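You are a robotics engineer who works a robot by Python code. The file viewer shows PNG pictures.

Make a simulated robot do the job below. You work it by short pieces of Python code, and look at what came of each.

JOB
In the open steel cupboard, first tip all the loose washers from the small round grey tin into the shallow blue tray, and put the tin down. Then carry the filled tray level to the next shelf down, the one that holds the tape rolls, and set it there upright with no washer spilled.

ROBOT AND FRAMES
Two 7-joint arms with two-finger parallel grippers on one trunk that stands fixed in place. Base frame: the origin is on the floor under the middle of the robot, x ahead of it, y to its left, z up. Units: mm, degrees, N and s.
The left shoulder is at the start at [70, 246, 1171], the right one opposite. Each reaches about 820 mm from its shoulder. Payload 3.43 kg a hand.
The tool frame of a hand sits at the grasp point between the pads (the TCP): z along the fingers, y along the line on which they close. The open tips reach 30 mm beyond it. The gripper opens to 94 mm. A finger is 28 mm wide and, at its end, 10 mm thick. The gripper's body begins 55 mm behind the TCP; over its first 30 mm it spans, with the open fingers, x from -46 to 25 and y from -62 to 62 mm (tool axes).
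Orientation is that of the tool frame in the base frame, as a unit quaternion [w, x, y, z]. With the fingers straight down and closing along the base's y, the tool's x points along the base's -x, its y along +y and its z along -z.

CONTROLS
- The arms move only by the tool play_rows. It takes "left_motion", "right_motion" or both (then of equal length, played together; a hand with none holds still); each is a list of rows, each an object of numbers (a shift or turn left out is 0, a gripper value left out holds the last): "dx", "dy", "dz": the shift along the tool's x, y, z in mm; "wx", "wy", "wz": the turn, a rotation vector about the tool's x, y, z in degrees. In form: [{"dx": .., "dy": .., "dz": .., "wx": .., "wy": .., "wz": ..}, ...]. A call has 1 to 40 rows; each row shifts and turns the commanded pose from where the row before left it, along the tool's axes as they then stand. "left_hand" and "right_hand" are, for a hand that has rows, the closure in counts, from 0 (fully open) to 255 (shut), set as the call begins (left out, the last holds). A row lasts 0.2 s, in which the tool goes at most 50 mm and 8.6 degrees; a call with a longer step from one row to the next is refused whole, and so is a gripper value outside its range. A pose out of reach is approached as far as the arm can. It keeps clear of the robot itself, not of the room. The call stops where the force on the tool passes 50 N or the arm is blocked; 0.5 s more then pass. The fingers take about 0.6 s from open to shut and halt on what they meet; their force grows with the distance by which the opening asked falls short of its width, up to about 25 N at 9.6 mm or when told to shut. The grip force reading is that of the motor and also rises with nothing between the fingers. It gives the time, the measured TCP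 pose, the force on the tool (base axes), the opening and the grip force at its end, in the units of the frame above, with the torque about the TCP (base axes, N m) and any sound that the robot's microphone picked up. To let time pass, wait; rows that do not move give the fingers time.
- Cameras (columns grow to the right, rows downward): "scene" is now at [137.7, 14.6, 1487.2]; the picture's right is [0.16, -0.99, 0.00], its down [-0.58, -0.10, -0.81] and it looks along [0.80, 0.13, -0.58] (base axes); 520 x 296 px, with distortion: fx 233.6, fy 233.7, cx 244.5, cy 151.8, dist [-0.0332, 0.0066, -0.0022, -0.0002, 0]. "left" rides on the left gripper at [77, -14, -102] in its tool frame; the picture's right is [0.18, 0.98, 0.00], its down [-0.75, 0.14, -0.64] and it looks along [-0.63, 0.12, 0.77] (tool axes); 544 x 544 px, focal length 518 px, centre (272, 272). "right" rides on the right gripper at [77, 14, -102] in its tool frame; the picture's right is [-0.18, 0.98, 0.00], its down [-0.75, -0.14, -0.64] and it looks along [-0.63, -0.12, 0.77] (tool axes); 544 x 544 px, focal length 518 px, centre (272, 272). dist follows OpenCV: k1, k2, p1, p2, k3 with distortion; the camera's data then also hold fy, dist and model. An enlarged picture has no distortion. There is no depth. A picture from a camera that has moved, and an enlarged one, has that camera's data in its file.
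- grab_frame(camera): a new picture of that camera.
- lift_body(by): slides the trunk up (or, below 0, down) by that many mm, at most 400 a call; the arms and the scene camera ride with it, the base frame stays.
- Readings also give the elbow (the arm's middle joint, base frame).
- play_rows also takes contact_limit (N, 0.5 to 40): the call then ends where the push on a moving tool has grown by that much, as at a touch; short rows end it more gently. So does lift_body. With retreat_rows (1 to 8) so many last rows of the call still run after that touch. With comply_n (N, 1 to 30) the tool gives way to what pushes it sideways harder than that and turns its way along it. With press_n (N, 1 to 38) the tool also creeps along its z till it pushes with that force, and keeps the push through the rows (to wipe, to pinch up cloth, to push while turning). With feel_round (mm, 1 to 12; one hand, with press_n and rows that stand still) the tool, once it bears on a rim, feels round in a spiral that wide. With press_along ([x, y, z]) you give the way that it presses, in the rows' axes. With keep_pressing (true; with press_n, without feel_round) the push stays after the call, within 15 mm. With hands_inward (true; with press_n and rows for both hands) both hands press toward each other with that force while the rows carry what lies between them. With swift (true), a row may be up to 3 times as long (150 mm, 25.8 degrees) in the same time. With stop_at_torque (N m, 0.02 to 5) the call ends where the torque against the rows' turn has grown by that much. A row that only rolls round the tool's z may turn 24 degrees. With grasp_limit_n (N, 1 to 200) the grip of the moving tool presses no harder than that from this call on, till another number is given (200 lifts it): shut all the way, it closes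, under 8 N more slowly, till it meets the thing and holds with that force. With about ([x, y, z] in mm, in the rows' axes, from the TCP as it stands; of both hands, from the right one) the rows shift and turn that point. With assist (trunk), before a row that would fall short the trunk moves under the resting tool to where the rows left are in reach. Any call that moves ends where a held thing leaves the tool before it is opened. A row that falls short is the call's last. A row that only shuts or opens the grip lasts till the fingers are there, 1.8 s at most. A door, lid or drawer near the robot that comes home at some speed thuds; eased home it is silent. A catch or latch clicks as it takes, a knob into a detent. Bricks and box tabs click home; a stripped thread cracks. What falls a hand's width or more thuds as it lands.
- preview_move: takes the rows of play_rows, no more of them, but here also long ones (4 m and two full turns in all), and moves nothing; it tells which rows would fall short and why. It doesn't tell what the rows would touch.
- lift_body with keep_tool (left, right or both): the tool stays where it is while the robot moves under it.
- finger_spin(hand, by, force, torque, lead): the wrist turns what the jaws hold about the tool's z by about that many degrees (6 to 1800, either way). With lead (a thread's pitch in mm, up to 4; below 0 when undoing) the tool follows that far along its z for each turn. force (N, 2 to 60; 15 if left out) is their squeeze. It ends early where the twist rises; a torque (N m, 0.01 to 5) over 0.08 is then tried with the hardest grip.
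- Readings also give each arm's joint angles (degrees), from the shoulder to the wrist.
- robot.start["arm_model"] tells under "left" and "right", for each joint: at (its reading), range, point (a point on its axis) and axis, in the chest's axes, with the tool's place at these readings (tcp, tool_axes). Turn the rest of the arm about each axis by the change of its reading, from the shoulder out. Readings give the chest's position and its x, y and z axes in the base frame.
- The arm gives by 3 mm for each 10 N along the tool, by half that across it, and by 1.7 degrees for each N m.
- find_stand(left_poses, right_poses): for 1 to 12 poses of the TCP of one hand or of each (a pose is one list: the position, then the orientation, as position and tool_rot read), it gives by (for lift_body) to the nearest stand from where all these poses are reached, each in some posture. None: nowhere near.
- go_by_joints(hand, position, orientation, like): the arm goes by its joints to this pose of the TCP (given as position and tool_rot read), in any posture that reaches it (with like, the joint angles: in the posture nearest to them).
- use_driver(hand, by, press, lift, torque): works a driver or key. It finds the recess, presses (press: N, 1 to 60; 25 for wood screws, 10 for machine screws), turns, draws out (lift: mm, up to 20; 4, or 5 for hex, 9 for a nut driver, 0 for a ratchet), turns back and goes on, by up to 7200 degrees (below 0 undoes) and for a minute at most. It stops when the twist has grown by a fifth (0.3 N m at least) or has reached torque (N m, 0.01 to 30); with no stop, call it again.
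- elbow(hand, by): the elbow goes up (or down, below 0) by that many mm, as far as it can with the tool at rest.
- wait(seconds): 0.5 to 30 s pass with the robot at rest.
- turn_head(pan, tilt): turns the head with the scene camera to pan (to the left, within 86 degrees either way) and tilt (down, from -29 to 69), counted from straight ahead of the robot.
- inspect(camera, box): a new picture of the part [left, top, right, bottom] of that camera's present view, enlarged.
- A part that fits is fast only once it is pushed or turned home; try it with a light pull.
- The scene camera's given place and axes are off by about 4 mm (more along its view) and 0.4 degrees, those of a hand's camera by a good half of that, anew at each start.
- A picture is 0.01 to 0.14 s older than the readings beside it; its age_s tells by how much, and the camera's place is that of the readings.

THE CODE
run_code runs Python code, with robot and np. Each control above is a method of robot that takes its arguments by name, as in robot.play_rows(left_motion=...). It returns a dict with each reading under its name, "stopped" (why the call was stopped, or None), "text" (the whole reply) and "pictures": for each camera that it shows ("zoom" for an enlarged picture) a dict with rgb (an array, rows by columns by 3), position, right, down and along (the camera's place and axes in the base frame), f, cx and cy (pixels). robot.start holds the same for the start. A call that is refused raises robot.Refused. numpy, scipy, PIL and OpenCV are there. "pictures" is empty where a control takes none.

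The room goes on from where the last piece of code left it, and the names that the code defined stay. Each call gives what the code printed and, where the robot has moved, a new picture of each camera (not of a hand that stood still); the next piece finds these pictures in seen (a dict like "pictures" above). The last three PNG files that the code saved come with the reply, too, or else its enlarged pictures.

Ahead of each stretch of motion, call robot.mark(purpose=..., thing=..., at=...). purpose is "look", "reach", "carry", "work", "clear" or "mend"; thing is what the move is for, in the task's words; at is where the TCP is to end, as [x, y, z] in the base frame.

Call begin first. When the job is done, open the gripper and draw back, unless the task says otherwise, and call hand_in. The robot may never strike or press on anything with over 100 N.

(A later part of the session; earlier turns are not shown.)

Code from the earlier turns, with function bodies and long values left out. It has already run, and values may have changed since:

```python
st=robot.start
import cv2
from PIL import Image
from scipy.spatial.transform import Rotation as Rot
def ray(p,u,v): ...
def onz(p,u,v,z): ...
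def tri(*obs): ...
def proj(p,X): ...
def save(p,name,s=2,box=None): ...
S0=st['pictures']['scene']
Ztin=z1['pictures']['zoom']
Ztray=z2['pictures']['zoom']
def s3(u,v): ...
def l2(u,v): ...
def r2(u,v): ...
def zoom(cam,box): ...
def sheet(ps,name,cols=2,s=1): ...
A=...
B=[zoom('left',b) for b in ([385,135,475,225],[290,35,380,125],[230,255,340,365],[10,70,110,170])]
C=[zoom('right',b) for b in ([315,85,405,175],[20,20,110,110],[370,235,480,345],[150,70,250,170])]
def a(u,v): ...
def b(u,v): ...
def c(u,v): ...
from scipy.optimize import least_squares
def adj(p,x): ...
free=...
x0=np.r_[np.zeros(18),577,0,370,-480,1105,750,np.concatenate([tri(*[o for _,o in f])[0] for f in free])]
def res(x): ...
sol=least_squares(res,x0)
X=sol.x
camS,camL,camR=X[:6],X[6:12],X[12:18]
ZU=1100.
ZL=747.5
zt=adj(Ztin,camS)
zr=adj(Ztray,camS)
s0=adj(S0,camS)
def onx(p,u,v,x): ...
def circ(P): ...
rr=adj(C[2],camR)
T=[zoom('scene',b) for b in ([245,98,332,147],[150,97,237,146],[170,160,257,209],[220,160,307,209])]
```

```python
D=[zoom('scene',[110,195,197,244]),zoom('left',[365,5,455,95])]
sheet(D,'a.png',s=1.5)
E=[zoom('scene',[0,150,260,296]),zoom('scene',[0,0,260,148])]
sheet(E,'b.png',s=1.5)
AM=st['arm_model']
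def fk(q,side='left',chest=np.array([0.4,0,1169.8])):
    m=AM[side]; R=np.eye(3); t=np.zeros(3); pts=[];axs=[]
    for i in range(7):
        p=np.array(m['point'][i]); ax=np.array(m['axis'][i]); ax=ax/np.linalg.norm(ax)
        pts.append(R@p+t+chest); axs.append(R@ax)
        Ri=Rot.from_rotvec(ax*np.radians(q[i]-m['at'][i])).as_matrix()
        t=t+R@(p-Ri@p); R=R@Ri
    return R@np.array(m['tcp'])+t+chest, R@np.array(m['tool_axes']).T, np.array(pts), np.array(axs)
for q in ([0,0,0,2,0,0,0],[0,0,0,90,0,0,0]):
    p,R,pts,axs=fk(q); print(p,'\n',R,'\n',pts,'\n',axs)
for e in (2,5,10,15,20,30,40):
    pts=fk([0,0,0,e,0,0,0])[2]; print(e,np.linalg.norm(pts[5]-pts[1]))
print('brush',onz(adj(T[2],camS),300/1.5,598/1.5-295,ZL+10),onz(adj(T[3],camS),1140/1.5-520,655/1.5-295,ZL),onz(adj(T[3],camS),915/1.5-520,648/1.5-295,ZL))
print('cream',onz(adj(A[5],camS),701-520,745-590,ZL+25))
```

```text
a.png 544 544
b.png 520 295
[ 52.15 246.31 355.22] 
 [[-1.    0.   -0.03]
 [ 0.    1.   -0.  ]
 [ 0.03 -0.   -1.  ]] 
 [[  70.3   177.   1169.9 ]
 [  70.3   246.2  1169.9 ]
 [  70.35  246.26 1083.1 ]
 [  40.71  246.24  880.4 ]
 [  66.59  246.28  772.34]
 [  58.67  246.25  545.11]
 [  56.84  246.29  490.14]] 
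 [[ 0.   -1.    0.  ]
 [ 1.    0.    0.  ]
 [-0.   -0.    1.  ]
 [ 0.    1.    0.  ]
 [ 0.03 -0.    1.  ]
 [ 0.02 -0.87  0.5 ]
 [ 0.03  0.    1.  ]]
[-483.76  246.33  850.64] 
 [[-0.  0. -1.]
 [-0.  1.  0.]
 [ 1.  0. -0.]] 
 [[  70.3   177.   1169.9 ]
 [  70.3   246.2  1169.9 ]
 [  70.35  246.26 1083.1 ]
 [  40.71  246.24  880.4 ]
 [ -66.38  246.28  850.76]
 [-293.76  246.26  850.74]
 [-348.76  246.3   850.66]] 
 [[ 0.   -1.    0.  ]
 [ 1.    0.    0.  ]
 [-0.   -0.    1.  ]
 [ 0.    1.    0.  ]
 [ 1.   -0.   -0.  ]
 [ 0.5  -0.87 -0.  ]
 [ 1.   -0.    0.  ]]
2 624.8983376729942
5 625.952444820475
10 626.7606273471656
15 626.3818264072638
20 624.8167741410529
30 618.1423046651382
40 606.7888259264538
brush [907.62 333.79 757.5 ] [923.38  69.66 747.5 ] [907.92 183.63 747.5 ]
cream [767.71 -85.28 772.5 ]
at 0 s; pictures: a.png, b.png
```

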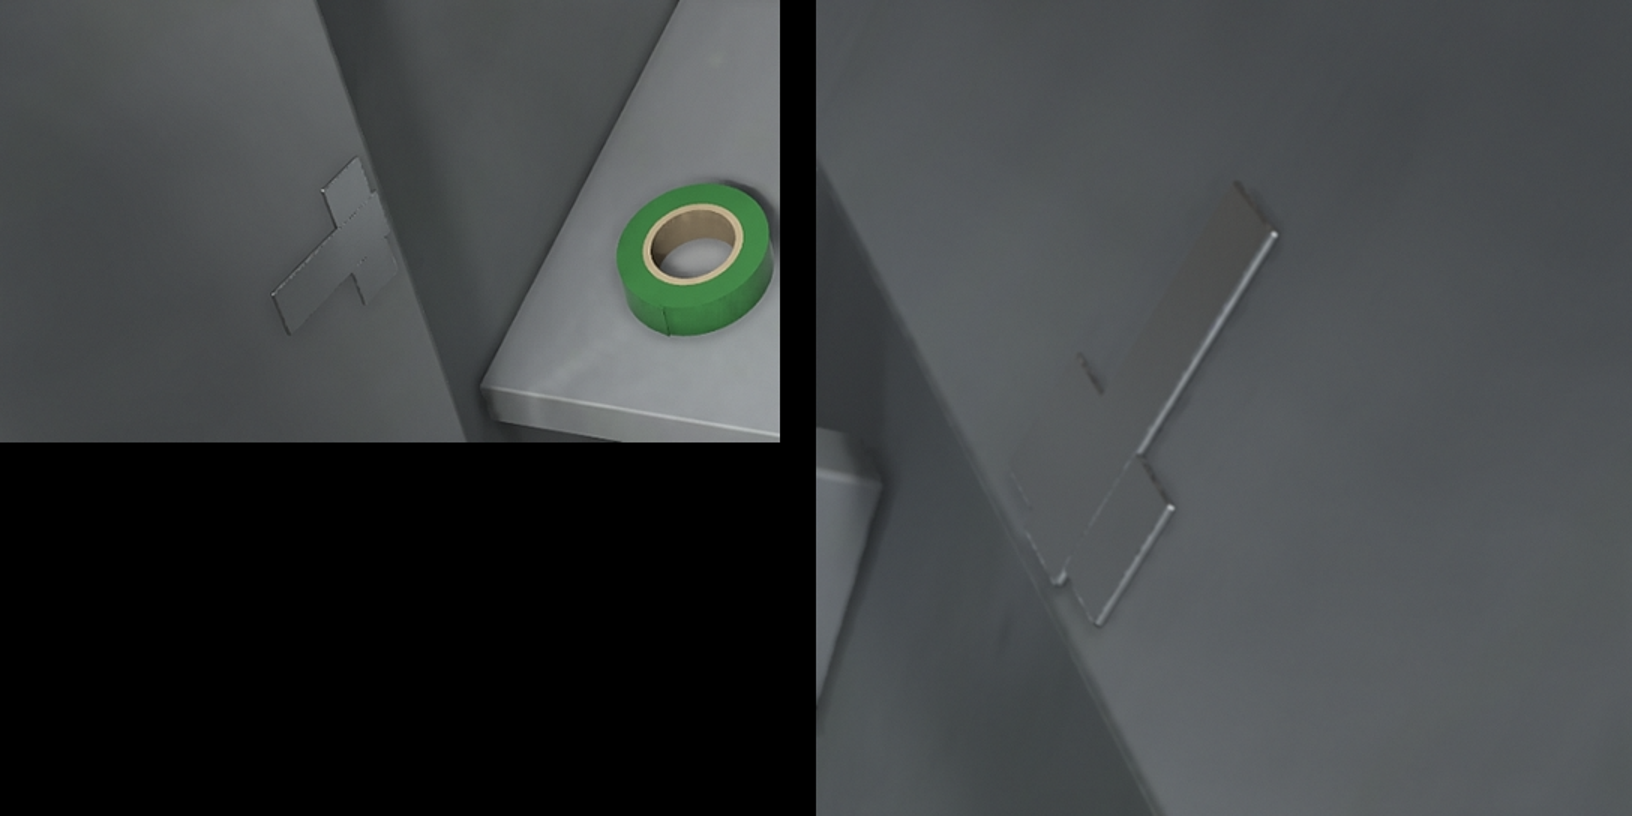

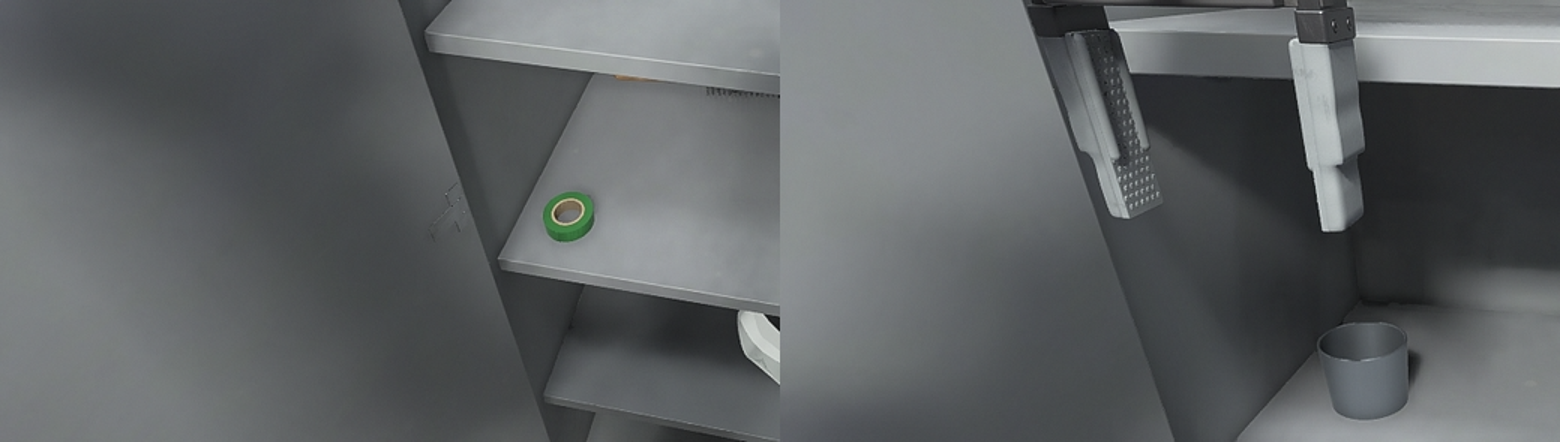

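```python
d0=adj(D[0],camS);d1=adj(D[1],camL)
for (u,v),(u2,v2) in [((273,294),(1274,235)),((375,193),(1060,583)),((323,191),(1171,508)),((358,158),(1098,624))]:
    print(tri((d0,u/1.5,v/1.5),(d1,u2/1.5-544,v2/1.5)))
P=tri((d0,375/1.5,193/1.5),(d1,1060/1.5-544,583/1.5))[0]
print(onz(d1,1274/1.5-544,235/1.5,P[2]),onz(d1,1060/1.5-544,583/1.5,P[2]),onz(d0,273/1.5,294/1.5,P[2]),onz(d0,375/1.5,193/1.5,P[2]))
for e in (110,120,130,140,144):
    pts=fk([0,0,0,e,0,0,0])[2]; print(e,np.linalg.norm(pts[5]-pts[1]))
def Rq(q): return Rot.from_quat([q[1],q[2],q[3],q[0]]).as_matrix()
def qR(R):
    q=Rot.from_matrix(R).as_quat(); return [float(q[3]),float(q[0]),float(q[1]),float(q[2])]
def ori(pitch,yaw=0,roll=0):
    R0=np.array([[0,0,1],[0,-1,0],[1,0,0]],float)  # x up, y right, z ahead
    return Rot.from_euler('z',yaw,degrees=True).as_matrix()@Rot.from_euler('y',pitch,degrees=True).as_matrix()@R0@Rot.from_euler('z',roll,degrees=True).as_matrix()
def rows_from(poses):
    out=[]
    for (p0,R0_),(p1,R1) in zip(poses[:-1],poses[1:]):
        d=R0_.T@(np.array(p1)-np.array(p0)); w=np.degrees(Rot.from_matrix(R0_.T@R1).as_rotvec())
        out.append(dict(zip(('dx','dy','dz','wx','wy','wz'),[float(x) for x in np.r_[d,w]])))
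    return out
def maxstep(rows): return max(np.linalg.norm([r['dx'],r['dy'],r['dz']]) for r in rows),max(np.linalg.norm([r['wx'],r['wy'],r['wz']]) for r in rows)
RNG=np.array(AM['left']['range'])
def ik(p,R,q0,chest=np.array([0.4,0,1169.8]),w=0.02):
    q0=np.clip(np.array(q0,float),RNG[:,0]+1e-3,RNG[:,1]-1e-3)
    def f(q):
        pp,RR,_,_=fk(q,chest=chest); return np.r_[pp-p,np.degrees(Rot.from_matrix(R.T@RR).as_rotvec())*3,(q-q0)*w]
    s=least_squares(f,q0,bounds=(RNG[:,0],RNG[:,1])); return s.x,np.linalg.norm(s.fun[:6])
def sim(poses,q,chest=np.array([0.4,0,1169.8]),every=2):
    for i,(p,R) in enumerate(poses):
        q,e=ik(np.array(p),R,q,chest); pts=fk(q,chest=chest)[2]
        if i%every==0 or i==len(poses)-1: print(i,np.round(p),q.round(),'el',pts[3].round(),'wr',pts[5].round(),round(e,1))
    return q
p0=np.array(st['left_position']); q0=st['left_joint angles']
print(ori(90,0,180).round(2))
pre=np.array([560,271,1190.])
for sg in (1,-1):
    N=26
    poses=[(p0+(pre-p0)*t,ori(90-72*t,0,sg*180*(1-t))) for t in np.linspace(0,1,N+1)]
    print(sg); sim(poses,q0)
    print(robot.preview_move(left_motion=rows_from(poses)))
```

```text
(array([494.1, 371.1, 923.5]), [0.4, 0.4])
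(array([538.2, 359.8, 921.6]), [0.2, 0.2])
(array([521.5, 364. , 942.4]), [0.3, 0.3])
(array([536.4, 360.1, 941.7]), [0.2, 0.2])
[494.76 371.31 921.6 ] [538.38 359.65 921.6 ] [495.08 372.58 921.6 ] [538.13 360.02 921.6 ]
110 408.0882045218461
120 365.3723003031189
130 320.0006124267332
140 272.3807211369031
144 252.80749603924787
[[-1. -0.  0.]
 [-0.  1.  0.]
 [-0. -0. -1.]]
1
0 [ 446.  200. 1417.] [162.  15.  39.  57.  85. 158. 135.] el [ 178.  305. 1434.] wr [ 446.  200. 1607.] 0.0
2 [ 455.  206. 1399.] [161.  24.  49.  65.  87. 143. 167.] el [ 178.  342. 1423.] wr [ 436.  206. 1588.] 0.0
4 [ 463.  211. 1382.] [142.  34.  83.  70.  44. 164. 172.] el [ 231.  383. 1370.] wr [ 435.  211. 1573.] 10.8
6 [ 472.  217. 1364.] [143.  31.  78.  65.  43. 164. 172.] el [ 234.  371. 1375.] wr [ 460.  217. 1571.] 49.2
8 [ 481.  222. 1347.] [146.  22.  61.  51.  54. 164. 172.] el [ 237.  332. 1393.] wr [ 499.  224. 1573.] 86.6
10 [ 490.  227. 1330.] [160. -23. -37.  64. 164. 135. 172.] el [ 187.  150. 1418.] wr [ 482.  242. 1550.] 83.1
12 [ 499.  233. 1312.] [148. -23. -53.  56. 164. 152. 172.] el [ 232.  155. 1394.] wr [ 512.  262. 1545.] 110.3
14 [ 507.  238. 1295.] [140. -23. -65.  54. 164. 164. 172.] el [ 256.  158. 1376.] wr [ 526.  281. 1534.] 130.6
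16 [ 516.  244. 1277.] [140. -23. -65.  60. 164. 164. 172.] el [ 256.  158. 1376.] wr [ 521.  311. 1515.] 154.7
18 [ 525.  249. 1260.] [141. -23. -65.  66. 164. 164. 172.] el [ 255.  158. 1376.] wr [ 512.  340. 1494.] 182.1
20 [ 534.  255. 1242.] [141. -23. -65.  73. 164. 164. 172.] el [ 254.  158. 1378.] wr [ 499.  367. 1471.] 210.6
22 [ 542.  260. 1225.] [142. -23. -65.  80. 164. 164. 172.] el [ 252.  158. 1379.] wr [ 483.  392. 1447.] 239.2
24 [ 551.  266. 1207.] [143. -21. -63.  85. 164. 164. 172.] el [ 251.  168. 1384.] wr [ 468.  421. 1419.] 267.0
26 [ 560.  271. 1190.] [144.  -5. -51.  82. 164. 164. 172.] el [ 255.  242. 1395.] wr [ 479.  488. 1354.] 291.2
{'stopped': None, 'text': 'left hand would fall short: row 4, 5, 6, 7, 8, 9, 10, 11, 12, 13, 14, 15, 16, 17, 18, 19, 20, 21, 22, 23, 24, 25, 26 (row 4: joint 6, 7 at its end (1 is at the shoulder); short by 5.0 mm and 4.0 degrees; another posture of the arm reaches the last pose; with assist the robot looks for a place from which the rows are in reach)', 'left hand would fall short': 'row 4, 5, 6, 7, 8, 9, 10, 11, 12, 13, 14, 15, 16, 17, 18, 19, 20, 21, 22, 23, 24, 25, 26 (row 4: joint 6, 7 at its end (1 is at the shoulder); short by 5.0 mm and 4.0 degrees; another posture of the arm reaches the last pose; with assist the robot looks for a place from which the rows are in reach)', 'pictures': {}}
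-1
0 [ 446.  200. 1417.] [162.  15.  39.  57.  85. 158. 135.] el [ 178.  305. 1434.] wr [ 446.  200. 1607.] 0.0
2 [ 455.  206. 1399.] [161.  23.  49.  65.  88. 143. 139.] el [ 177.  341. 1424.] wr [ 436.  206. 1588.] 0.0
4 [ 463.  211. 1382.] [160.  30.  54.  74.  89. 132. 137.] el [ 175.  369. 1412.] wr [ 427.  211. 1568.] 0.0
6 [ 472.  217. 1364.] [160.  35.  56.  81.  88. 123. 132.] el [ 172.  392. 1400.] wr [ 418.  217. 1547.] 0.0
8 [ 481.  222. 1347.] [159.  40.  58.  88.  86. 114. 126.] el [ 169.  413. 1387.] wr [ 409.  222. 1523.] 0.0
10 [ 490.  227. 1330.] [159.  45.  59.  95.  84. 106. 119.] el [ 166.  431. 1373.] wr [ 402.  227. 1498.] 0.0
12 [ 499.  233. 1312.] [158.  49.  59. 101.  81.  99. 111.] el [ 162.  448. 1359.] wr [ 394.  233. 1471.] 0.0
14 [ 507.  238. 1295.] [158.  53.  57. 107.  77.  92. 103.] el [ 158.  462. 1344.] wr [ 388.  238. 1443.] 0.0
16 [ 516.  244. 1277.] [158.  57.  56. 113.  72.  85.  96.] el [ 154.  474. 1330.] wr [ 383.  244. 1413.] 0.0
18 [ 525.  249. 1260.] [158.  60.  53. 118.  65.  79.  88.] el [ 150.  485. 1316.] wr [ 380.  249. 1382.] 0.0
20 [ 534.  255. 1242.] [157.  63.  49. 122.  58.  73.  81.] el [ 147.  494. 1302.] wr [ 377.  255. 1350.] 0.0
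22 [ 542.  260. 1225.] [157.  65.  45. 126.  48.  67.  75.] el [ 144.  501. 1290.] wr [ 376.  260. 1317.] 0.0
24 [ 551.  266. 1207.] [156.  67.  41. 128.  37.  63.  70.] el [ 143.  506. 1279.] wr [ 377.  266. 1283.] 0.0
26 [ 560.  271. 1190.] [155.  69.  36. 130.  24.  59.  66.] el [ 144.  509. 1270.] wr [ 379.  271. 1249.] 0.0
{'stopped': None, 'text': 'every row is in reach', 'every row is in reach': '', 'pictures': {}}
at 0 s; pictures: scene
```

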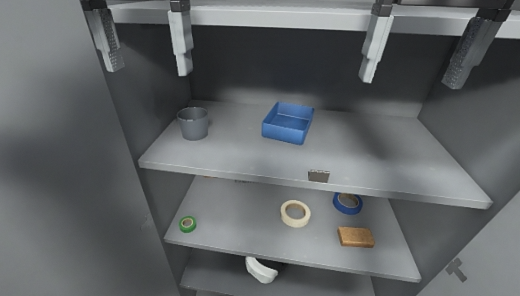

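```python
CH=np.array([0.4,0,1169.8])
def swivel(pts):
    s,e,w=pts[1],pts[3],pts[5]; n=(w-s)/np.linalg.norm(w-s); up=np.array([0,0,1.])-n*n[2]; up/=np.linalg.norm(up); lf=np.cross(up,n)
    return np.degrees(np.arctan2((e-s)@lf,(e-s)@up))
def doorgap(P): 
    P=np.atleast_2d(P); return ((362+0.268*(538-P[:,0]))-P[:,1])*0.966
def iks(p,R,q0,sw,chest=CH):
    q0=np.clip(np.array(q0,float),RNG[:,0]+1e-3,RNG[:,1]-1e-3)
    def f(q):
        pp,RR,pts,_=fk(q,chest=chest); return np.r_[pp-p,np.degrees(Rot.from_matrix(R.T@RR).as_rotvec())*3,(swivel(pts)-sw)*.3]
    s=least_squares(f,q0,bounds=(RNG[:,0],RNG[:,1])); return s.x,np.linalg.norm(s.fun[:6])
def show(tag,q,e=0,chest=CH):
    pp,RR,pts,_=fk(q,chest=chest); print(tag,np.round(q),'tcp',pp.round(),'el',pts[3].round(),'wr',pts[5].round(),'sw',round(swivel(pts)),'door',doorgap(pts[3]).round(),'err',round(e,1))
show('start',np.array(q0))
for name,p,R in [('pre',[625,271,1165],ori(18)),('grasp',[728,271,1137],ori(18)),('pour0',[815,60,1230],ori(14,-5,60)),('pour',[818,45,1215],ori(10,-5,140)),('tray',[812,55,1138],ori(33,-12.7)),('back',[430,100,1170],ori(33,-12.7)),('back2',[440,40,1170],ori(33,-35)),('backlow',[430,130,830],ori(33,-12.7)),('place',[700,180,786],ori(33,-5))]:
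    for sw in (0,20,40):
        q,e=iks(np.array(p,float),R,[140,10,10,90,90,40,10],sw); show(name,q,e)
```

```text
start [162.  16.  40.  57.  85. 158. 136.] tcp [ 446.  199. 1416.] el [ 179.  306. 1433.] wr [ 447.  200. 1606.] sw 37 door [147.] err 0
pre [163.   4.  -2. 117. -12.  31. 172.] tcp [ 625.  271. 1165.] el [ 185.  269. 1437.] wr [ 444.  271. 1224.] sw 3 door [182.] err 0.2
pre [162.  19.   5. 117.   4.  32. 143.] tcp [ 625.  271. 1165.] el [ 182.  339. 1422.] wr [ 444.  271. 1224.] sw 20 door [115.] err 0.0
pre [159.  37.  16. 117.  16.  38. 110.] tcp [ 625.  271. 1165.] el [ 183.  413. 1380.] wr [ 444.  271. 1224.] sw 40 door [42.] err 0.0
grasp [143.   5.   0.  92.  -9.  24. 172.] tcp [ 728.  271. 1137.] el [ 268.  272. 1382.] wr [ 547.  271. 1196.] sw 4 door [157.] err 0.3
grasp [142.  17.  11.  92.   6.  25. 143.] tcp [ 728.  271. 1137.] el [ 266.  325. 1370.] wr [ 547.  271. 1196.] sw 20 door [106.] err 0.0
grasp [136.  31.  26.  92.  18.  30. 110.] tcp [ 728.  271. 1137.] el [ 265.  386. 1335.] wr [ 547.  271. 1196.] sw 40 door [48.] err 0.0
pour0 [127. -14.  10.  47. 100.  14.  16.] tcp [ 815.   60. 1230.] el [ 312.  173. 1314.] wr [ 631.   76. 1276.] sw 0 door [241.] err 0.0
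pour0 [124.  -6.  28.  47.  77.  22.  15.] tcp [ 815.   60. 1230.] el [ 323.  204. 1308.] wr [ 631.   76. 1276.] sw 20 door [208.] err 0.0
pour0 [119.   1.  46.  47.  61.  31.   9.] tcp [ 815.   60. 1230.] el [ 334.  231. 1292.] wr [ 631.   76. 1276.] sw 40 door [179.] err 0.0
pour [124. -15.  10.  47.  69.  16. -34.] tcp [ 818.   45. 1215.] el [ 317.  165. 1302.] wr [ 632.   61. 1248.] sw 0 door [248.] err 0.0
pour [121.  -7.  28.  47.  58.  24. -46.] tcp [ 818.   45. 1215.] el [ 328.  196. 1296.] wr [ 632.   61. 1248.] sw 20 door [215.] err 0.0
pour [116.  -0.  45.  47.  46.  31. -57.] tcp [ 818.   45. 1215.] el [ 339.  223. 1279.] wr [ 632.   61. 1248.] sw 40 door [186.] err 0.0
tray [117. -12.   9.  37. 164.  26.   1.] tcp [ 812.   55. 1138.] el [ 334.  179. 1272.] wr [ 657.   90. 1242.] sw 3 door [229.] err 0.2
tray [115.  -7.  25.  37. 136.  29.  12.] tcp [ 812.   55. 1138.] el [ 340.  199. 1268.] wr [ 657.   90. 1242.] sw 20 door [209.] err 0.0
tray [112.  -1.  44.  37. 108.  34.  19.] tcp [ 812.   55. 1138.] el [ 347.  219. 1256.] wr [ 657.   90. 1242.] sw 40 door [188.] err 0.0
back [170.  38.  43. 143.  58.  54.  83.] tcp [ 430.   99. 1170.] el [ 133.  408. 1403.] wr [ 275.  133. 1273.] sw 38 door [60.] err 1.5
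back [170.  38.  43. 144.  58.  54.  82.] tcp [ 430.  100. 1170.] el [ 133.  410. 1402.] wr [ 275.  134. 1273.] sw 38 door [59.] err 0.7
back [169.  40.  44. 144.  57.  56.  81.] tcp [ 430.  100. 1170.] el [ 138.  416. 1397.] wr [ 275.  135. 1274.] sw 40 door [52.] err 0.0
back2 [170.  31.  38. 137.  63.  24.  82.] tcp [ 440.   39. 1170.] el [ 138.  378. 1420.] wr [ 310.  130. 1273.] sw 33 door [88.] err 1.1
back2 [170.  31.  38. 137.  63.  24.  82.] tcp [ 440.   40. 1170.] el [ 138.  380. 1420.] wr [ 310.  131. 1273.] sw 33 door [87.] err 0.4
back2 [165.  36.  43. 137.  63.  30.  75.] tcp [ 440.   40. 1170.] el [ 156.  402. 1401.] wr [ 309.  131. 1274.] sw 40 door [61.] err 0.0
backlow [116. -20.   9. 129. -17.  85. 158.] tcp [430. 130. 830.] el [ 326.  145. 1265.] wr [275. 165. 933.] sw 0 door [265.] err 0.0
backlow [112.  -1.  15. 129. -23.  87. 139.] tcp [430. 130. 830.] el [ 349.  233. 1254.] wr [275. 165. 933.] sw 20 door [173.] err 0.0
backlow [106.  17.  22. 129. -28.  87. 122.] tcp [430. 130. 830.] el [ 347.  320. 1222.] wr [275. 165. 933.] sw 40 door [90.] err 0.0
place [ 95. -18. -20.  65. 164. -28.  51.] tcp [706. 183. 788.] el [ 351.  168. 1165.] wr [561. 211. 907.] sw -24 door [236.] err 23.6
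place [ 96.  -8.  -6.  65. 164. -28.  35.] tcp [706. 184. 787.] el [ 359.  210. 1172.] wr [559. 219. 902.] sw -8 door [193.] err 25.2
place [ 89.  16.  34.  68.  -4.  35. 128.] tcp [700. 180. 786.] el [ 352.  311. 1141.] wr [541. 194. 889.] sw 40 door [97.] err 0.0
at 0 s; pictures: none, as the robot has not moved
```

```python
import itertools
def boxpts(x,y,z,n=4): return np.array(list(itertools.product(np.linspace(*x,n),np.linspace(*y,n),np.linspace(*z,n))))
HAND=np.vstack([boxpts((-14,14),(47,60),(-55,30)),boxpts((-14,14),(-60,-47),(-55,30)),boxpts((-46,25),(-62,62),(-85,-55)),boxpts((-46,46),(-62,62),(-135,-85)),boxpts((50,105),(-42,14),(-135,-80)),boxpts((-42,42),(-42,42),(-225,-135))])
def boxdist(P,lo,hi):
    d=np.maximum(np.array(lo)-P,P-np.array(hi)); return (np.linalg.norm(np.maximum(d,0),axis=1)+np.minimum(d.max(1),0)).min()
def clear(p,R,H=None):
    P=(HAND if H is None else H)@R.T+p
    m=P[:,0]<556
    return dict(door=round(doorgap(P[m]).min()) if m.any() else None,wall=round(377-P[:,1].max()),top=round(boxdist(P,(578,-483,1427),(995,377,1453))),shelf=round(boxdist(P,(578,-483,1075),(995,377,1100))),low=round(boxdist(P,(578,-483,722),(995,377,747.5))))
Rg=ori(20); TIN=np.array([737,271.5,ZU]); pg=TIN+[-8,0,38]
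pre=pg-85*Rg[:,2]
qp,e=iks(pre,Rg,[160,19,5,110,4,32,143],18); show('pre',qp,e)
for t in np.linspace(0,1,11):
    q=np.array(q0)+(qp-np.array(q0))*t; p,R,pts,_=fk(q); print(round(t,1),p.round(),R[:,2],pts[3].round(),clear(p,R))
```

```text
pre [159.  17.   6. 111.   8.  26. 143.] tcp [ 649.  271. 1167.] el [ 197.  328. 1419.] wr [ 471.  271. 1232.] sw 18 door [121.] err 0.0
0.0 [ 446.  199. 1416.] [-0. -0. -1.] [ 179.  306. 1433.] {'door': 109, 'wall': 115, 'top': 87, 'shelf': 309, 'low': 649}
0.1 [ 483.  256. 1392.] [ 0.09  0.31 -0.95] [ 181.  308. 1432.] {'door': 49, 'wall': 54, 'top': 54, 'shelf': 258, 'low': 604}
0.2 [ 515.  307. 1384.] [ 0.18  0.58 -0.79] [ 183.  310. 1430.] {'door': -8, 'wall': 3, 'top': 26, 'shelf': 231, 'low': 580}
0.3 [ 547.  346. 1388.] [ 0.28  0.77 -0.58] [ 185.  312. 1429.] {'door': -46, 'wall': -30, 'top': 0, 'shelf': 223, 'low': 575}
0.4 [ 578.  368. 1395.] [ 0.39  0.86 -0.34] [ 187.  314. 1427.] {'door': -6, 'wall': -38, 'top': -11, 'shelf': 227, 'low': 579}
0.5 [ 610.  372. 1396.] [ 0.53  0.84 -0.12] [ 189.  316. 1426.] {'door': 13, 'wall': -32, 'top': -13, 'shelf': 230, 'low': 583}
0.6 [ 640.  361. 1385.] [0.68 0.73 0.03] [ 191.  319. 1425.] {'door': -7, 'wall': -37, 'top': -12, 'shelf': 205, 'low': 557}
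0.7 [ 664.  340. 1355.] [0.83 0.56 0.08] [ 193.  321. 1423.] {'door': -15, 'wall': -26, 'top': 3, 'shelf': 171, 'low': 523}
0.8 [ 676.  314. 1307.] [0.93 0.36 0.02] [ 194.  323. 1422.] {'door': 1, 'wall': -4, 'top': 22, 'shelf': 136, 'low': 489}
0.9 [ 673.  289. 1242.] [ 0.98  0.16 -0.13] [ 196.  325. 1420.] {'door': 18, 'wall': 22, 'top': 66, 'shelf': 92, 'low': 444}
1.0 [ 649.  271. 1167.] [ 0.94  0.   -0.34] [ 197.  328. 1419.] {'door': 23, 'wall': 43, 'top': 117, 'shelf': 43, 'low': 395}
at 0 s; pictures: none, as the robot has not moved
```

```python
Rg=ori(20,8); fw=np.array([np.cos(np.radians(8)),np.sin(np.radians(8)),0]); pg=TIN-8*fw+[0,0,38]
pre=pg-75*Rg[:,2]
qp,e=iks(pre,Rg,[160,19,5,110,4,32,143],18); show('pre',qp,e)
q0=np.array(q0)
from scipy.spatial.transform import Slerp
def line(pa,Ra,pb,Rb,n,ease=False):
    sl=Slerp([0,1],Rot.from_matrix([Ra,Rb])); ts=np.linspace(0,1,n+1)
    if ease: ts=np.clip(ts-np.sin(2*np.pi*ts)/(2*np.pi)*0.7,0,1)
    return [(np.array(pa)+(np.array(pb)-np.array(pa))*t,sl(t).as_matrix()) for t in ts]
def cost(qv):
    r=[]; d=(pre-p0)/np.linalg.norm(pre-p0)
    for t in np.linspace(0.1,1,10):
        p,R,pts,_=fk(q0+(qv-q0)*t); v=p-p0; r+=list((v-d*(v@d))*[.4,1,.4]/25)
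    r+=list((p-pre)/50)+list(np.degrees(Rot.from_matrix(Rg.T@R).as_rotvec())/10)+[(swivel(pts)-15)/3, max(0,25-qv[5])/2]
    return np.array(r)
s=least_squares(cost,[160,10,15,100,90,40,100],bounds=(RNG[:,0]+4,RNG[:,1]-4)); qv=s.x; show('via',qv)
for t in np.linspace(0,1,11):
    q=q0+(qv-q0)*t; p,R,pts,_=fk(q); print(round(t,1),p.round(),R[:,2],R[:,0],pts[3].round(),clear(p,R))
pv,Rv=fk(qv)[:2]
print(np.degrees(Rot.from_matrix(Rg.T@Rv).as_rotvec()))
sim(line(pv,Rv,pre,Rg,8),qv)
```

```text
pre [155.  15.  11. 108.  28.  34. 125.] tcp [ 659.  261. 1164.] el [ 214.  315. 1414.] wr [ 482.  236. 1229.] sw 18 door [130.] err 0.0
via [159.  12.   6.  93. 154.  25.   7.] tcp [ 656.  260. 1192.] el [ 200.  303. 1424.] wr [ 519.  271. 1323.] sw 14 door [144.] err 0
0.0 [ 446.  199. 1416.] [-0. -0. -1.] [-1. -0.  0.] [ 179.  306. 1433.] {'door': 109, 'wall': 115, 'top': 87, 'shelf': 309, 'low': 649}
0.1 [ 471.  214. 1391.] [ 0.04  0.09 -1.  ] [-0.93  0.36 -0.01] [ 181.  305. 1432.] {'door': 97, 'wall': 96, 'top': 44, 'shelf': 276, 'low': 618}
0.2 [ 497.  225. 1365.] [ 0.1   0.14 -0.99] [-0.75  0.66  0.02] [ 184.  305. 1431.] {'door': 80, 'wall': 84, 'top': 12, 'shelf': 246, 'low': 588}
0.3 [ 523.  232. 1340.] [ 0.17  0.16 -0.97] [-0.47  0.88  0.07] [ 186.  305. 1430.] {'door': 60, 'wall': 60, 'top': -6, 'shelf': 216, 'low': 557}
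0.4 [ 548.  236. 1314.] [ 0.24  0.16 -0.96] [-0.16  0.98  0.13] [ 188.  304. 1429.] {'door': 36, 'wall': 49, 'top': -8, 'shelf': 183, 'low': 526}
0.5 [ 572.  238. 1288.] [ 0.32  0.14 -0.94] [0.15 0.97 0.19] [ 191.  304. 1429.] {'door': 26, 'wall': 39, 'top': -11, 'shelf': 150, 'low': 496}
0.6 [ 594.  240. 1264.] [ 0.4   0.1  -0.91] [0.42 0.87 0.27] [ 193.  304. 1428.] {'door': 20, 'wall': 34, 'top': -2, 'shelf': 117, 'low': 468}
0.7 [ 613.  241. 1241.] [ 0.48  0.05 -0.88] [0.61 0.7  0.37] [ 195.  304. 1427.] {'door': 44, 'wall': 37, 'top': 6, 'shelf': 91, 'low': 444}
0.8 [ 630.  244. 1222.] [ 0.56  0.   -0.83] [0.72 0.49 0.49] [ 197.  303. 1426.] {'door': 52, 'wall': 45, 'top': 15, 'shelf': 73, 'low': 426}
0.9 [ 645.  250. 1205.] [ 0.64 -0.04 -0.77] [0.74 0.28 0.61] [ 198.  303. 1425.] {'door': 49, 'wall': 50, 'top': 42, 'shelf': 61, 'low': 414}
1.0 [ 656.  260. 1192.] [ 0.72 -0.06 -0.69] [0.69 0.06 0.72] [ 200.  303. 1424.] {'door': 30, 'wall': 44, 'top': 65, 'shelf': 57, 'low': 409}
[ -9.29 -23.98   0.  ]
0 [ 656.  260. 1192.] [159.  12.   6.  93. 154.  25.   7.] el [ 200.  303. 1424.] wr [ 519.  271. 1323.] 0.0
2 [ 657.  260. 1185.] [160.   6.   2.  98. 157.  12.  15.] el [ 197.  277. 1430.] wr [ 507.  262. 1302.] 0.0
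4 [ 658.  260. 1178.] [160.  -1.  -2. 102. 163.  -0.  22.] el [ 198.  240. 1431.] wr [ 497.  253. 1279.] 0.0
6 [ 658.  260. 1171.] [158. -12.  -7. 105. 164. -13.  37.] el [ 203.  190. 1423.] wr [ 489.  244. 1254.] 0.0
8 [ 659.  261. 1164.] [155. -23. -14. 107. 164. -22.  52.] el [ 211.  140. 1401.] wr [ 484.  241. 1235.] 6.3
at 0 s; pictures: none, as the robot has not moved
```

```python
def jac(q,chest=CH):
    p,R,pts,axs=fk(q,chest=chest); return p,R,np.vstack([np.cross(axs,p-pts).T,axs.T*200]),pts
def dls(poses,q,chest=CH,k=0,qn=None):
    q=np.array(q,float); out=[]
    for (pa,Ra),(pb,Rb) in zip(poses[:-1],poses[1:]):
        for p,R in line(pa,Ra,pb,Rb,3)[1:]:
            for it in range(3):
                pp,RR,J,pts=jac(q,chest); e=np.r_[p-pp,Rot.from_matrix(R@RR.T).as_rotvec()*200]
                Ji=J.T@np.linalg.inv(J@J.T+np.eye(6)*4); dq=np.degrees(Ji@e)
                if k: dq+=(np.eye(7)-Ji@J)@(qn-q)*k
                q=np.clip(q+dq,RNG[:,0],RNG[:,1])
        out.append(q.copy())
    return out
def path1(a,b,yb,N=28):
    P=[]
    for t in np.linspace(0,1,N+1):
        tr=1-(1-t)**a; tp=t**b
        P.append((p0+(pre-p0)*np.array([t**(0.5+b*0.5),t,t])+[0,yb*np.sin(np.pi*t),0],ori(90-70*tp,8*t,-180*(1-tr))))
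    return P
for a_,b_,yb in [(1,1,0),(1.5,1.5,0),(2,2,0),(3,3,0),(.7,.7,0),(1.5,1.5,-50)]:
    P=path1(a_,b_,yb); Q=dls(P,q0)
    print(a_,b_,yb,[round(swivel(fk(q)[2])) for q in Q[3::4]],[round(doorgap(fk(q)[2][3])[0]) for q in Q[3::4]],Q[-1].round(),min(clear(*x)['top'] for x in P),min(clear(*x)['door'] for x in P))
# rows, then joints
for a_,b_ in [(1,1),(1.5,1.5),(1,.8)]:
  P=path1(a_,b_,0); Q=dls(P,q0)
  for n in (8,11,14):
    qa=Q[n-1]; cs=[];ys=[]
    for t in np.linspace(0,1,11):
        p,R,pts,_=fk(qa+(qp-qa)*t); cs.append(clear(p,R)); ys.append(p[1])
    print(a_,b_,n,qa.round(),doorgap(fk(qa)[2][3]).round(),'door',min(c['door'] for c in cs),'top',min(c['top'] for c in cs),np.round(ys))
```

```text
1 1 0 [53, 61, 64, 66, 65, 61, 55] [96, 61, 35, 17, 6, 4, 12] [141.  44.  38. 108.  26.  55.  84.] 17 12
1.5 1.5 0 [49, 57, 62, 65, 65, 64, 61] [108, 75, 47, 25, 9, 1, -2] [136.  47.  44. 108.  24.  59.  78.] 21 20
2 2 0 [47, 54, 60, 64, 66, 65, 63] [112, 82, 55, 32, 13, 0, -6] [134.  49.  47. 108.  23.  60.  76.] 4 26
3 3 0 [46, 52, 57, 62, 65, 66, 65] [113, 85, 62, 41, 20, 1, -9] [132.  50.  49. 108.  22.  61.  75.] -5 39
0.7 0.7 0 [58, 63, 66, 66, 64, 59, 47] [80, 47, 25, 11, 4, 7, 33] [146.  38.  30. 108.  28.  50.  92.] 16 7
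1.5 1.5 -50 [47, 54, 58, 61, 62, 61, 60] [116, 91, 68, 46, 26, 11, -1] [136.  47.  44. 108.  24.  58.  79.] 21 47
1 1 8 [155.  35.  58.  81.  87. 115. 129.] [61.] door 22 top -3 [217. 235. 252. 265. 272. 275. 274. 269. 264. 261. 261.]
1 1 11 [153.  40.  59.  89.  83. 103. 120.] [41.] door 27 top 14 [224. 236. 246. 254. 259. 260. 260. 258. 256. 257. 261.]
1 1 14 [151.  44.  58.  95.  79.  92. 110.] [25.] door 29 top 33 [230. 237. 242. 246. 248. 249. 249. 250. 251. 254. 261.]
1.5 1.5 8 [156.  32.  54.  76.  89. 125. 100.] [75.] door 18 top 1 [217. 241. 264. 281. 292. 295. 293. 285. 275. 266. 261.]
1.5 1.5 11 [154.  36.  56.  83.  87. 114.  87.] [54.] door 22 top 10 [224. 242. 258. 270. 277. 280. 277. 272. 266. 262. 261.]
1.5 1.5 14 [151.  41.  57.  90.  84. 102.  75.] [36.] door 24 top 15 [230. 242. 252. 260. 264. 265. 264. 261. 259. 258. 261.]
1 0.8 8 [155.  37.  59.  85.  85. 109. 134.] [52.] door 25 top 2 [217. 232. 245. 255. 262. 264. 264. 261. 258. 258. 261.]
1 0.8 11 [153.  42.  59.  92.  81.  98. 125.] [34.] door 30 top 18 [224. 233. 240. 246. 250. 251. 251. 251. 252. 254. 261.]
1 0.8 14 [151.  45.  58.  98.  75.  87. 115.] [20.] door 31 top 38 [230. 234. 237. 240. 241. 242. 243. 245. 247. 252. 261.]
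at 0 s; pictures: none, as the robot has not moved
```

```python
def path2(pv,pitch,roll,yaw,N):
    ts=np.linspace(0,1,N+1)
    return [(p0+(np.array(pv)-p0)*t,ori(90+(pitch-90)*t,yaw*t,-180+(roll+180)*t)) for t in ts]
for pv,pi,ro,ya in [((500,175,1320),62,-110,0),((510,165,1320),60,-115,-5),((515,160,1310),58,-115,-10),((520,165,1300),56,-105,-5),((500,180,1330),64,-125,0)]:
    P=path2(pv,pi,ro,ya,11); Q=dls(P,q0); qa=Q[-1]; cs=[clear(*x) for x in P]; ps=[]
    for t in np.linspace(0,1,11):
        p,R,pts,_=fk(qa+(qp-qa)*t); cs.append(clear(p,R)); ps.append(p)
    print(pv,pi,ro,qa.round(),'elbowgap',doorgap(fk(qa)[2][3]).round(),'door',min(c['door'] for c in cs),'top',min(c['top'] for c in cs),'shelf',min(c['shelf'] for c in cs),maxstep(rows_from(P)));print(np.round(ps).T)
```

```text
(500, 175, 1320) 62 -110 [154.  38.  63.  94.  85. 103. 125.] elbowgap [50.] door 44 top 35 shelf 39 (np.float64(10.338122501668646), np.float64(6.853360080952766))
[[ 500.  534.  564.  590.  612.  630.  645.  655.  661.  663.  659.]
 [ 175.  189.  202.  214.  224.  231.  236.  240.  245.  251.  261.]
 [1320. 1303. 1289. 1278. 1268. 1257. 1245. 1230. 1211. 1189. 1164.]]
(510, 165, 1320) 60 -115 [152.  38.  64.  93.  86. 100. 128.] elbowgap [48.] door 47 top 31 shelf 39 (np.float64(11.028921408642828), np.float64(6.922877747905543))
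[[ 510.  543.  571.  596.  617.  634.  647.  656.  662.  663.  659.]
 [ 165.  178.  191.  203.  213.  221.  228.  234.  240.  249.  261.]
 [1320. 1302. 1288. 1276. 1265. 1253. 1241. 1226. 1208. 1187. 1164.]]
(515, 160, 1310) 58 -115 [150.  40.  66.  96.  86.  95. 127.] elbowgap [38.] door 47 top 33 shelf 39 (np.float64(12.127794046311685), np.float64(7.41218076292395))
[[ 515.  546.  574.  597.  617.  633.  646.  655.  660.  662.  659.]
 [ 160.  171.  183.  194.  204.  212.  220.  228.  236.  247.  261.]
 [1310. 1292. 1277. 1264. 1252. 1241. 1230. 1216. 1201. 1183. 1164.]]
(520, 165, 1300) 56 -105 [151.  41.  64.  98.  83.  93. 124.] elbowgap [37.] door 47 top 34 shelf 39 (np.float64(12.975530053346267), np.float64(7.901484004121723))
[[ 520.  549.  575.  598.  617.  632.  644.  653.  659.  661.  659.]
 [ 165.  175.  186.  195.  205.  213.  220.  228.  236.  247.  261.]
 [1300. 1284. 1270. 1258. 1247. 1236. 1225. 1212. 1198. 1181. 1164.]]
(500, 180, 1330) 64 -125 [154.  37.  62.  90.  86. 107. 136.] elbowgap [54.] door 40 top 19 shelf 39 (np.float64(9.477720721916553), np.float64(5.53021074016649))
[[ 500.  535.  565.  592.  614.  633.  647.  657.  663.  664.  659.]
 [ 180.  195.  210.  222.  232.  239.  243.  246.  248.  253.  261.]
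 [1330. 1312. 1298. 1287. 1277. 1266. 1253. 1237. 1216. 1192. 1164.]]
at 0 s; pictures: none, as the robot has not moved
```

```python
def clearf(p,R):
    P=HAND@R.T+p
    dg=np.where(P[:,0]<556,doorgap(P),np.minimum(np.hypot(P[:,0]-556,np.maximum(357-P[:,1],0)),377-P[:,1])).min()
    return dg,boxdist(P,(578,-483,1427),(995,377,1453))
def cost(qv):
    r=[]; d=(pre-p0)/np.linalg.norm(pre-p0)
    for qa,qb in((q0,qv),(qv,qp)):
        for t in np.linspace(0.125,1,8):
            p,R,pts,_=fk(qa+(qb-qa)*t); v=p-p0; r+=list((v-d*(v@d))/25); dg,tg=clearf(p,R); r+=[max(0,42-dg)/4,max(0,42-tg)/4]
    p,R,pts,_=fk(qv); r+=[(swivel(pts)-28)/3]
    return np.array(r)
s=least_squares(cost,[160,20,25,92,90,85,130],bounds=(RNG[:,0]+4,RNG[:,1]-4)); qv=s.x; show('via',qv)
for qa,qb in((q0,qv),(qv,qp)):
  for t in np.linspace(0,1,7):
    p,R,pts,_=fk(qa+(qb-qa)*t); print(round(t,1),p.round(),R[:,2],R[:,0],pts[3].round(),clear(p,R))
```

```text
via [166.  19.  40. 107.  68.  95. 168.] tcp [ 525.  209. 1278.] el [ 160.  324. 1436.] wr [ 405.  102. 1379.] sw 28 door [134.] err 0
0.0 [ 446.  199. 1416.] [-0. -0. -1.] [-1. -0.  0.] [ 179.  306. 1433.] {'door': 109, 'wall': 115, 'top': 87, 'shelf': 309, 'low': 649}
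0.2 [ 461.  217. 1386.] [ 0.05  0.21 -0.98] [-1.    0.05 -0.04] [ 176.  309. 1434.] {'door': 93, 'wall': 94, 'top': 71, 'shelf': 266, 'low': 606}
0.3 [ 476.  231. 1362.] [ 0.13  0.39 -0.91] [-0.99  0.13 -0.08] [ 172.  312. 1434.] {'door': 74, 'wall': 78, 'top': 58, 'shelf': 230, 'low': 571}
0.5 [ 492.  238. 1342.] [ 0.23  0.53 -0.82] [-0.96  0.25 -0.11] [ 169.  315. 1435.] {'door': 65, 'wall': 71, 'top': 46, 'shelf': 199, 'low': 542}
0.7 [ 507.  237. 1322.] [ 0.36  0.6  -0.71] [-0.91  0.39 -0.12] [ 166.  318. 1435.] {'door': 63, 'wall': 74, 'top': 40, 'shelf': 172, 'low': 517}
0.8 [ 519.  227. 1302.] [ 0.5   0.61 -0.61] [-0.83  0.55 -0.12] [ 163.  321. 1435.] {'door': 72, 'wall': 89, 'top': 49, 'shelf': 147, 'low': 493}
1.0 [ 525.  209. 1278.] [ 0.63  0.56 -0.53] [-0.7   0.7  -0.09] [ 160.  324. 1436.] {'door': 93, 'wall': 115, 'top': 71, 'shelf': 120, 'low': 467}
0.0 [ 525.  209. 1278.] [ 0.63  0.56 -0.53] [-0.7   0.7  -0.09] [ 160.  324. 1436.] {'door': 93, 'wall': 115, 'top': 71, 'shelf': 120, 'low': 467}
0.2 [ 564.  224. 1273.] [ 0.72  0.54 -0.42] [-0.56  0.82  0.1 ] [ 170.  322. 1433.] {'door': 110, 'wall': 108, 'top': 70, 'shelf': 105, 'low': 458}
0.3 [ 597.  235. 1265.] [ 0.8   0.5  -0.33] [-0.39  0.86  0.34] [ 179.  321. 1429.] {'door': 85, 'wall': 85, 'top': 75, 'shelf': 97, 'low': 450}
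0.5 [ 623.  243. 1251.] [ 0.87  0.42 -0.27] [-0.2   0.79  0.58] [ 188.  319. 1426.] {'door': 56, 'wall': 66, 'top': 78, 'shelf': 89, 'low': 441}
0.7 [ 643.  248. 1229.] [ 0.91  0.33 -0.25] [-0.    0.62  0.79] [ 197.  317. 1422.] {'door': 40, 'wall': 60, 'top': 85, 'shelf': 73, 'low': 424}
0.8 [ 655.  253. 1200.] [ 0.94  0.22 -0.27] [0.18 0.36 0.92] [ 205.  316. 1418.] {'door': 53, 'wall': 58, 'top': 93, 'shelf': 55, 'low': 407}
1.0 [ 659.  261. 1164.] [ 0.93  0.13 -0.34] [0.34 0.05 0.94] [ 214.  315. 1414.] {'door': 47, 'wall': 52, 'top': 119, 'shelf': 39, 'low': 392}
at 0 s; pictures: none, as the robot has not moved
```

```python
def rep(r):
    global cur
    cur=r
    print('t',r.get('time'),'stopped',r.get('stopped'))
    for k in ('left_position','left_tool_rot','left_force','left_ft_torque','left_gripper_width','left_finger_force','left_joint angles','left_elbow','chest position','right_position'):
        if k in r: print('  ',k,r[k])
    if 'left_elbow' in r: print('   door gap',doorgap(np.array(r['left_elbow'])).round())
    ex=[k for k in r if k not in st and k!='pictures']
    if ex: print('  ',{k:r[k] for k in ex})
def pose(): return np.array(cur['left_position'],float),Rq(cur['left_tool_rot'])
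fl=lambda v:[float(x) for x in v]
qv[6]=165; pv,Rv=fk(qv)[:2]
robot.mark(purpose='reach',thing='small round grey tin',at=fl(pg))
rep(robot.go_by_joints(hand='left',position=fl(pv),orientation=qR(Rv),like=fl(qv)))
qa=np.array(cur['left_joint angles'])
m=min(min(clearf(*fk(qa+(qp-qa)*t)[:2])) for t in np.linspace(0,1,15)); print(m)
if cur['stopped'] is None and m>28:
    rep(robot.go_by_joints(hand='left',position=fl(pre),orientation=qR(Rg),like=fl(qp)))
```

```text
t 1.8 stopped None
   left_position [525.4, 210.4, 1277.8]
   left_tool_rot [0.21, 0.334, 0.81, 0.434]
   left_force [0.1, -0.3, 0.5]
   left_ft_torque [-0.01, 0.01, -0.01]
   left_gripper_width 94.0
   left_finger_force 0.1
   left_joint angles [157.4, 27.1, 50.2, 106.8, 53.2, 107.9, 159.2]
   left_elbow [188.6, 357.2, 1410.4]
   chest position [0.3, 0.2, 1169.7]
   right_position [468.9, -140.9, 1416.7]
   door gap [95.]
46.86265658511345
t 3.9 stopped None
   left_position [660.3, 260.7, 1163.2]
   left_tool_rot [-0.039, 0.818, 0.055, 0.571]
   left_force [-0.4, 0.0, -0.6]
   left_ft_torque [-0.01, 0.02, -0.01]
   left_gripper_width 94.0
   left_finger_force 0.1
   left_joint angles [155.2, 15.4, 11.3, 107.8, 27.9, 34.3, 124.0]
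   left_elbow [213.2, 319.0, 1413.8]
   chest position [0.3, 0.2, 1169.8]
   right_position [468.9, -140.8, 1416.8]
   door gap [126.]
at 4 s; pictures: scene, left
```

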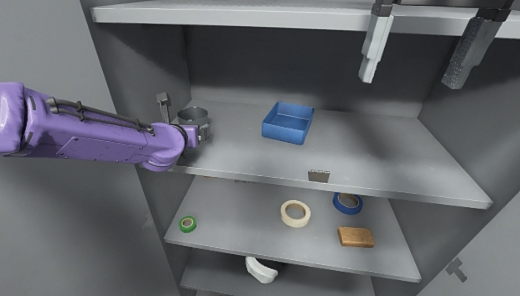

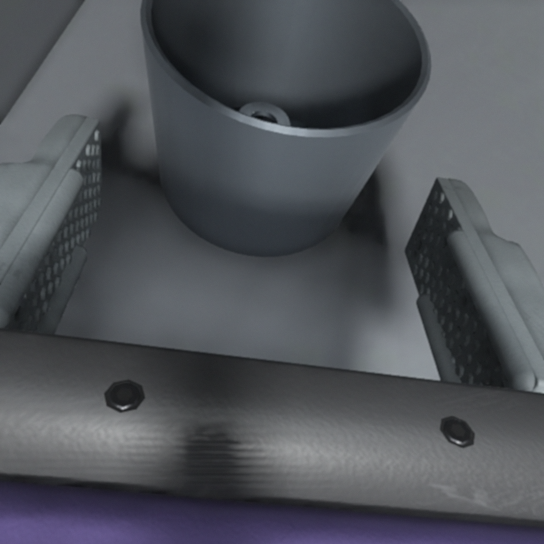

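```python
L1=seen['left']; S1=seen['scene']
print({a_:b_ for a_,b_ in L1.items() if a_!='rgb'})
# hand-camera correction expressed in the tool frame
R00=Rq(st['left_tool_rot']); camLt=np.r_[R00.T@camL[:3],R00.T@camL[3:]]
def adjL(p,R,c=None):
    c=camLt if c is None else c
    return adj(p,np.r_[R@c[:3],R@c[3:]])
p1,R1=pose(); l1=adjL(L1,R1)
def overlay(p,curves,name,s=2):
    im=cv2.resize(np.asarray(p['rgb']).astype('uint8'),None,fx=s,fy=s,interpolation=cv2.INTER_CUBIC)
    for P_,col in curves:
        for u,v in proj(p,P_):
            if abs(u)<3000 and abs(v)<3000: cv2.circle(im,(int(round((u+.5)*s-.5)),int(round((v+.5)*s-.5))),1,col,-1)
    Image.fromarray(im).save(name)
an=np.linspace(0,2*np.pi,90); ring=lambda c,r,z:np.c_[c[0]+r*np.cos(an),c[1]+r*np.sin(an),np.full(len(an),z)]
tips=np.array([[x,y,30] for x in np.linspace(-14,14,10) for y in(-47,47)]+[[14,y,z] for z in np.linspace(-30,30,20) for y in(-47,47)])@R1.T+p1
overlay(l1,[(ring(TIN,45,1172),(255,0,0)),(ring(TIN,40,1100),(0,255,0)),(tips,(255,255,0))],'l.png')
zz=zoom('scene',[130,80,230,180]); save(zz,'a.png',2); Zh=zz
```

```text
{'position': array([ 589.8,  265.6, 1271.7]), 'right': array([ 0.2 , -0.97,  0.17]), 'down': array([-0.84, -0.26, -0.49]), 'along': array([ 0.51, -0.05, -0.86]), 'f': 518.4, 'cx': 272.0, 'cy': 272.0, 'age_s': 0.094}
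at 4 s; pictures: l.png, a.png
```

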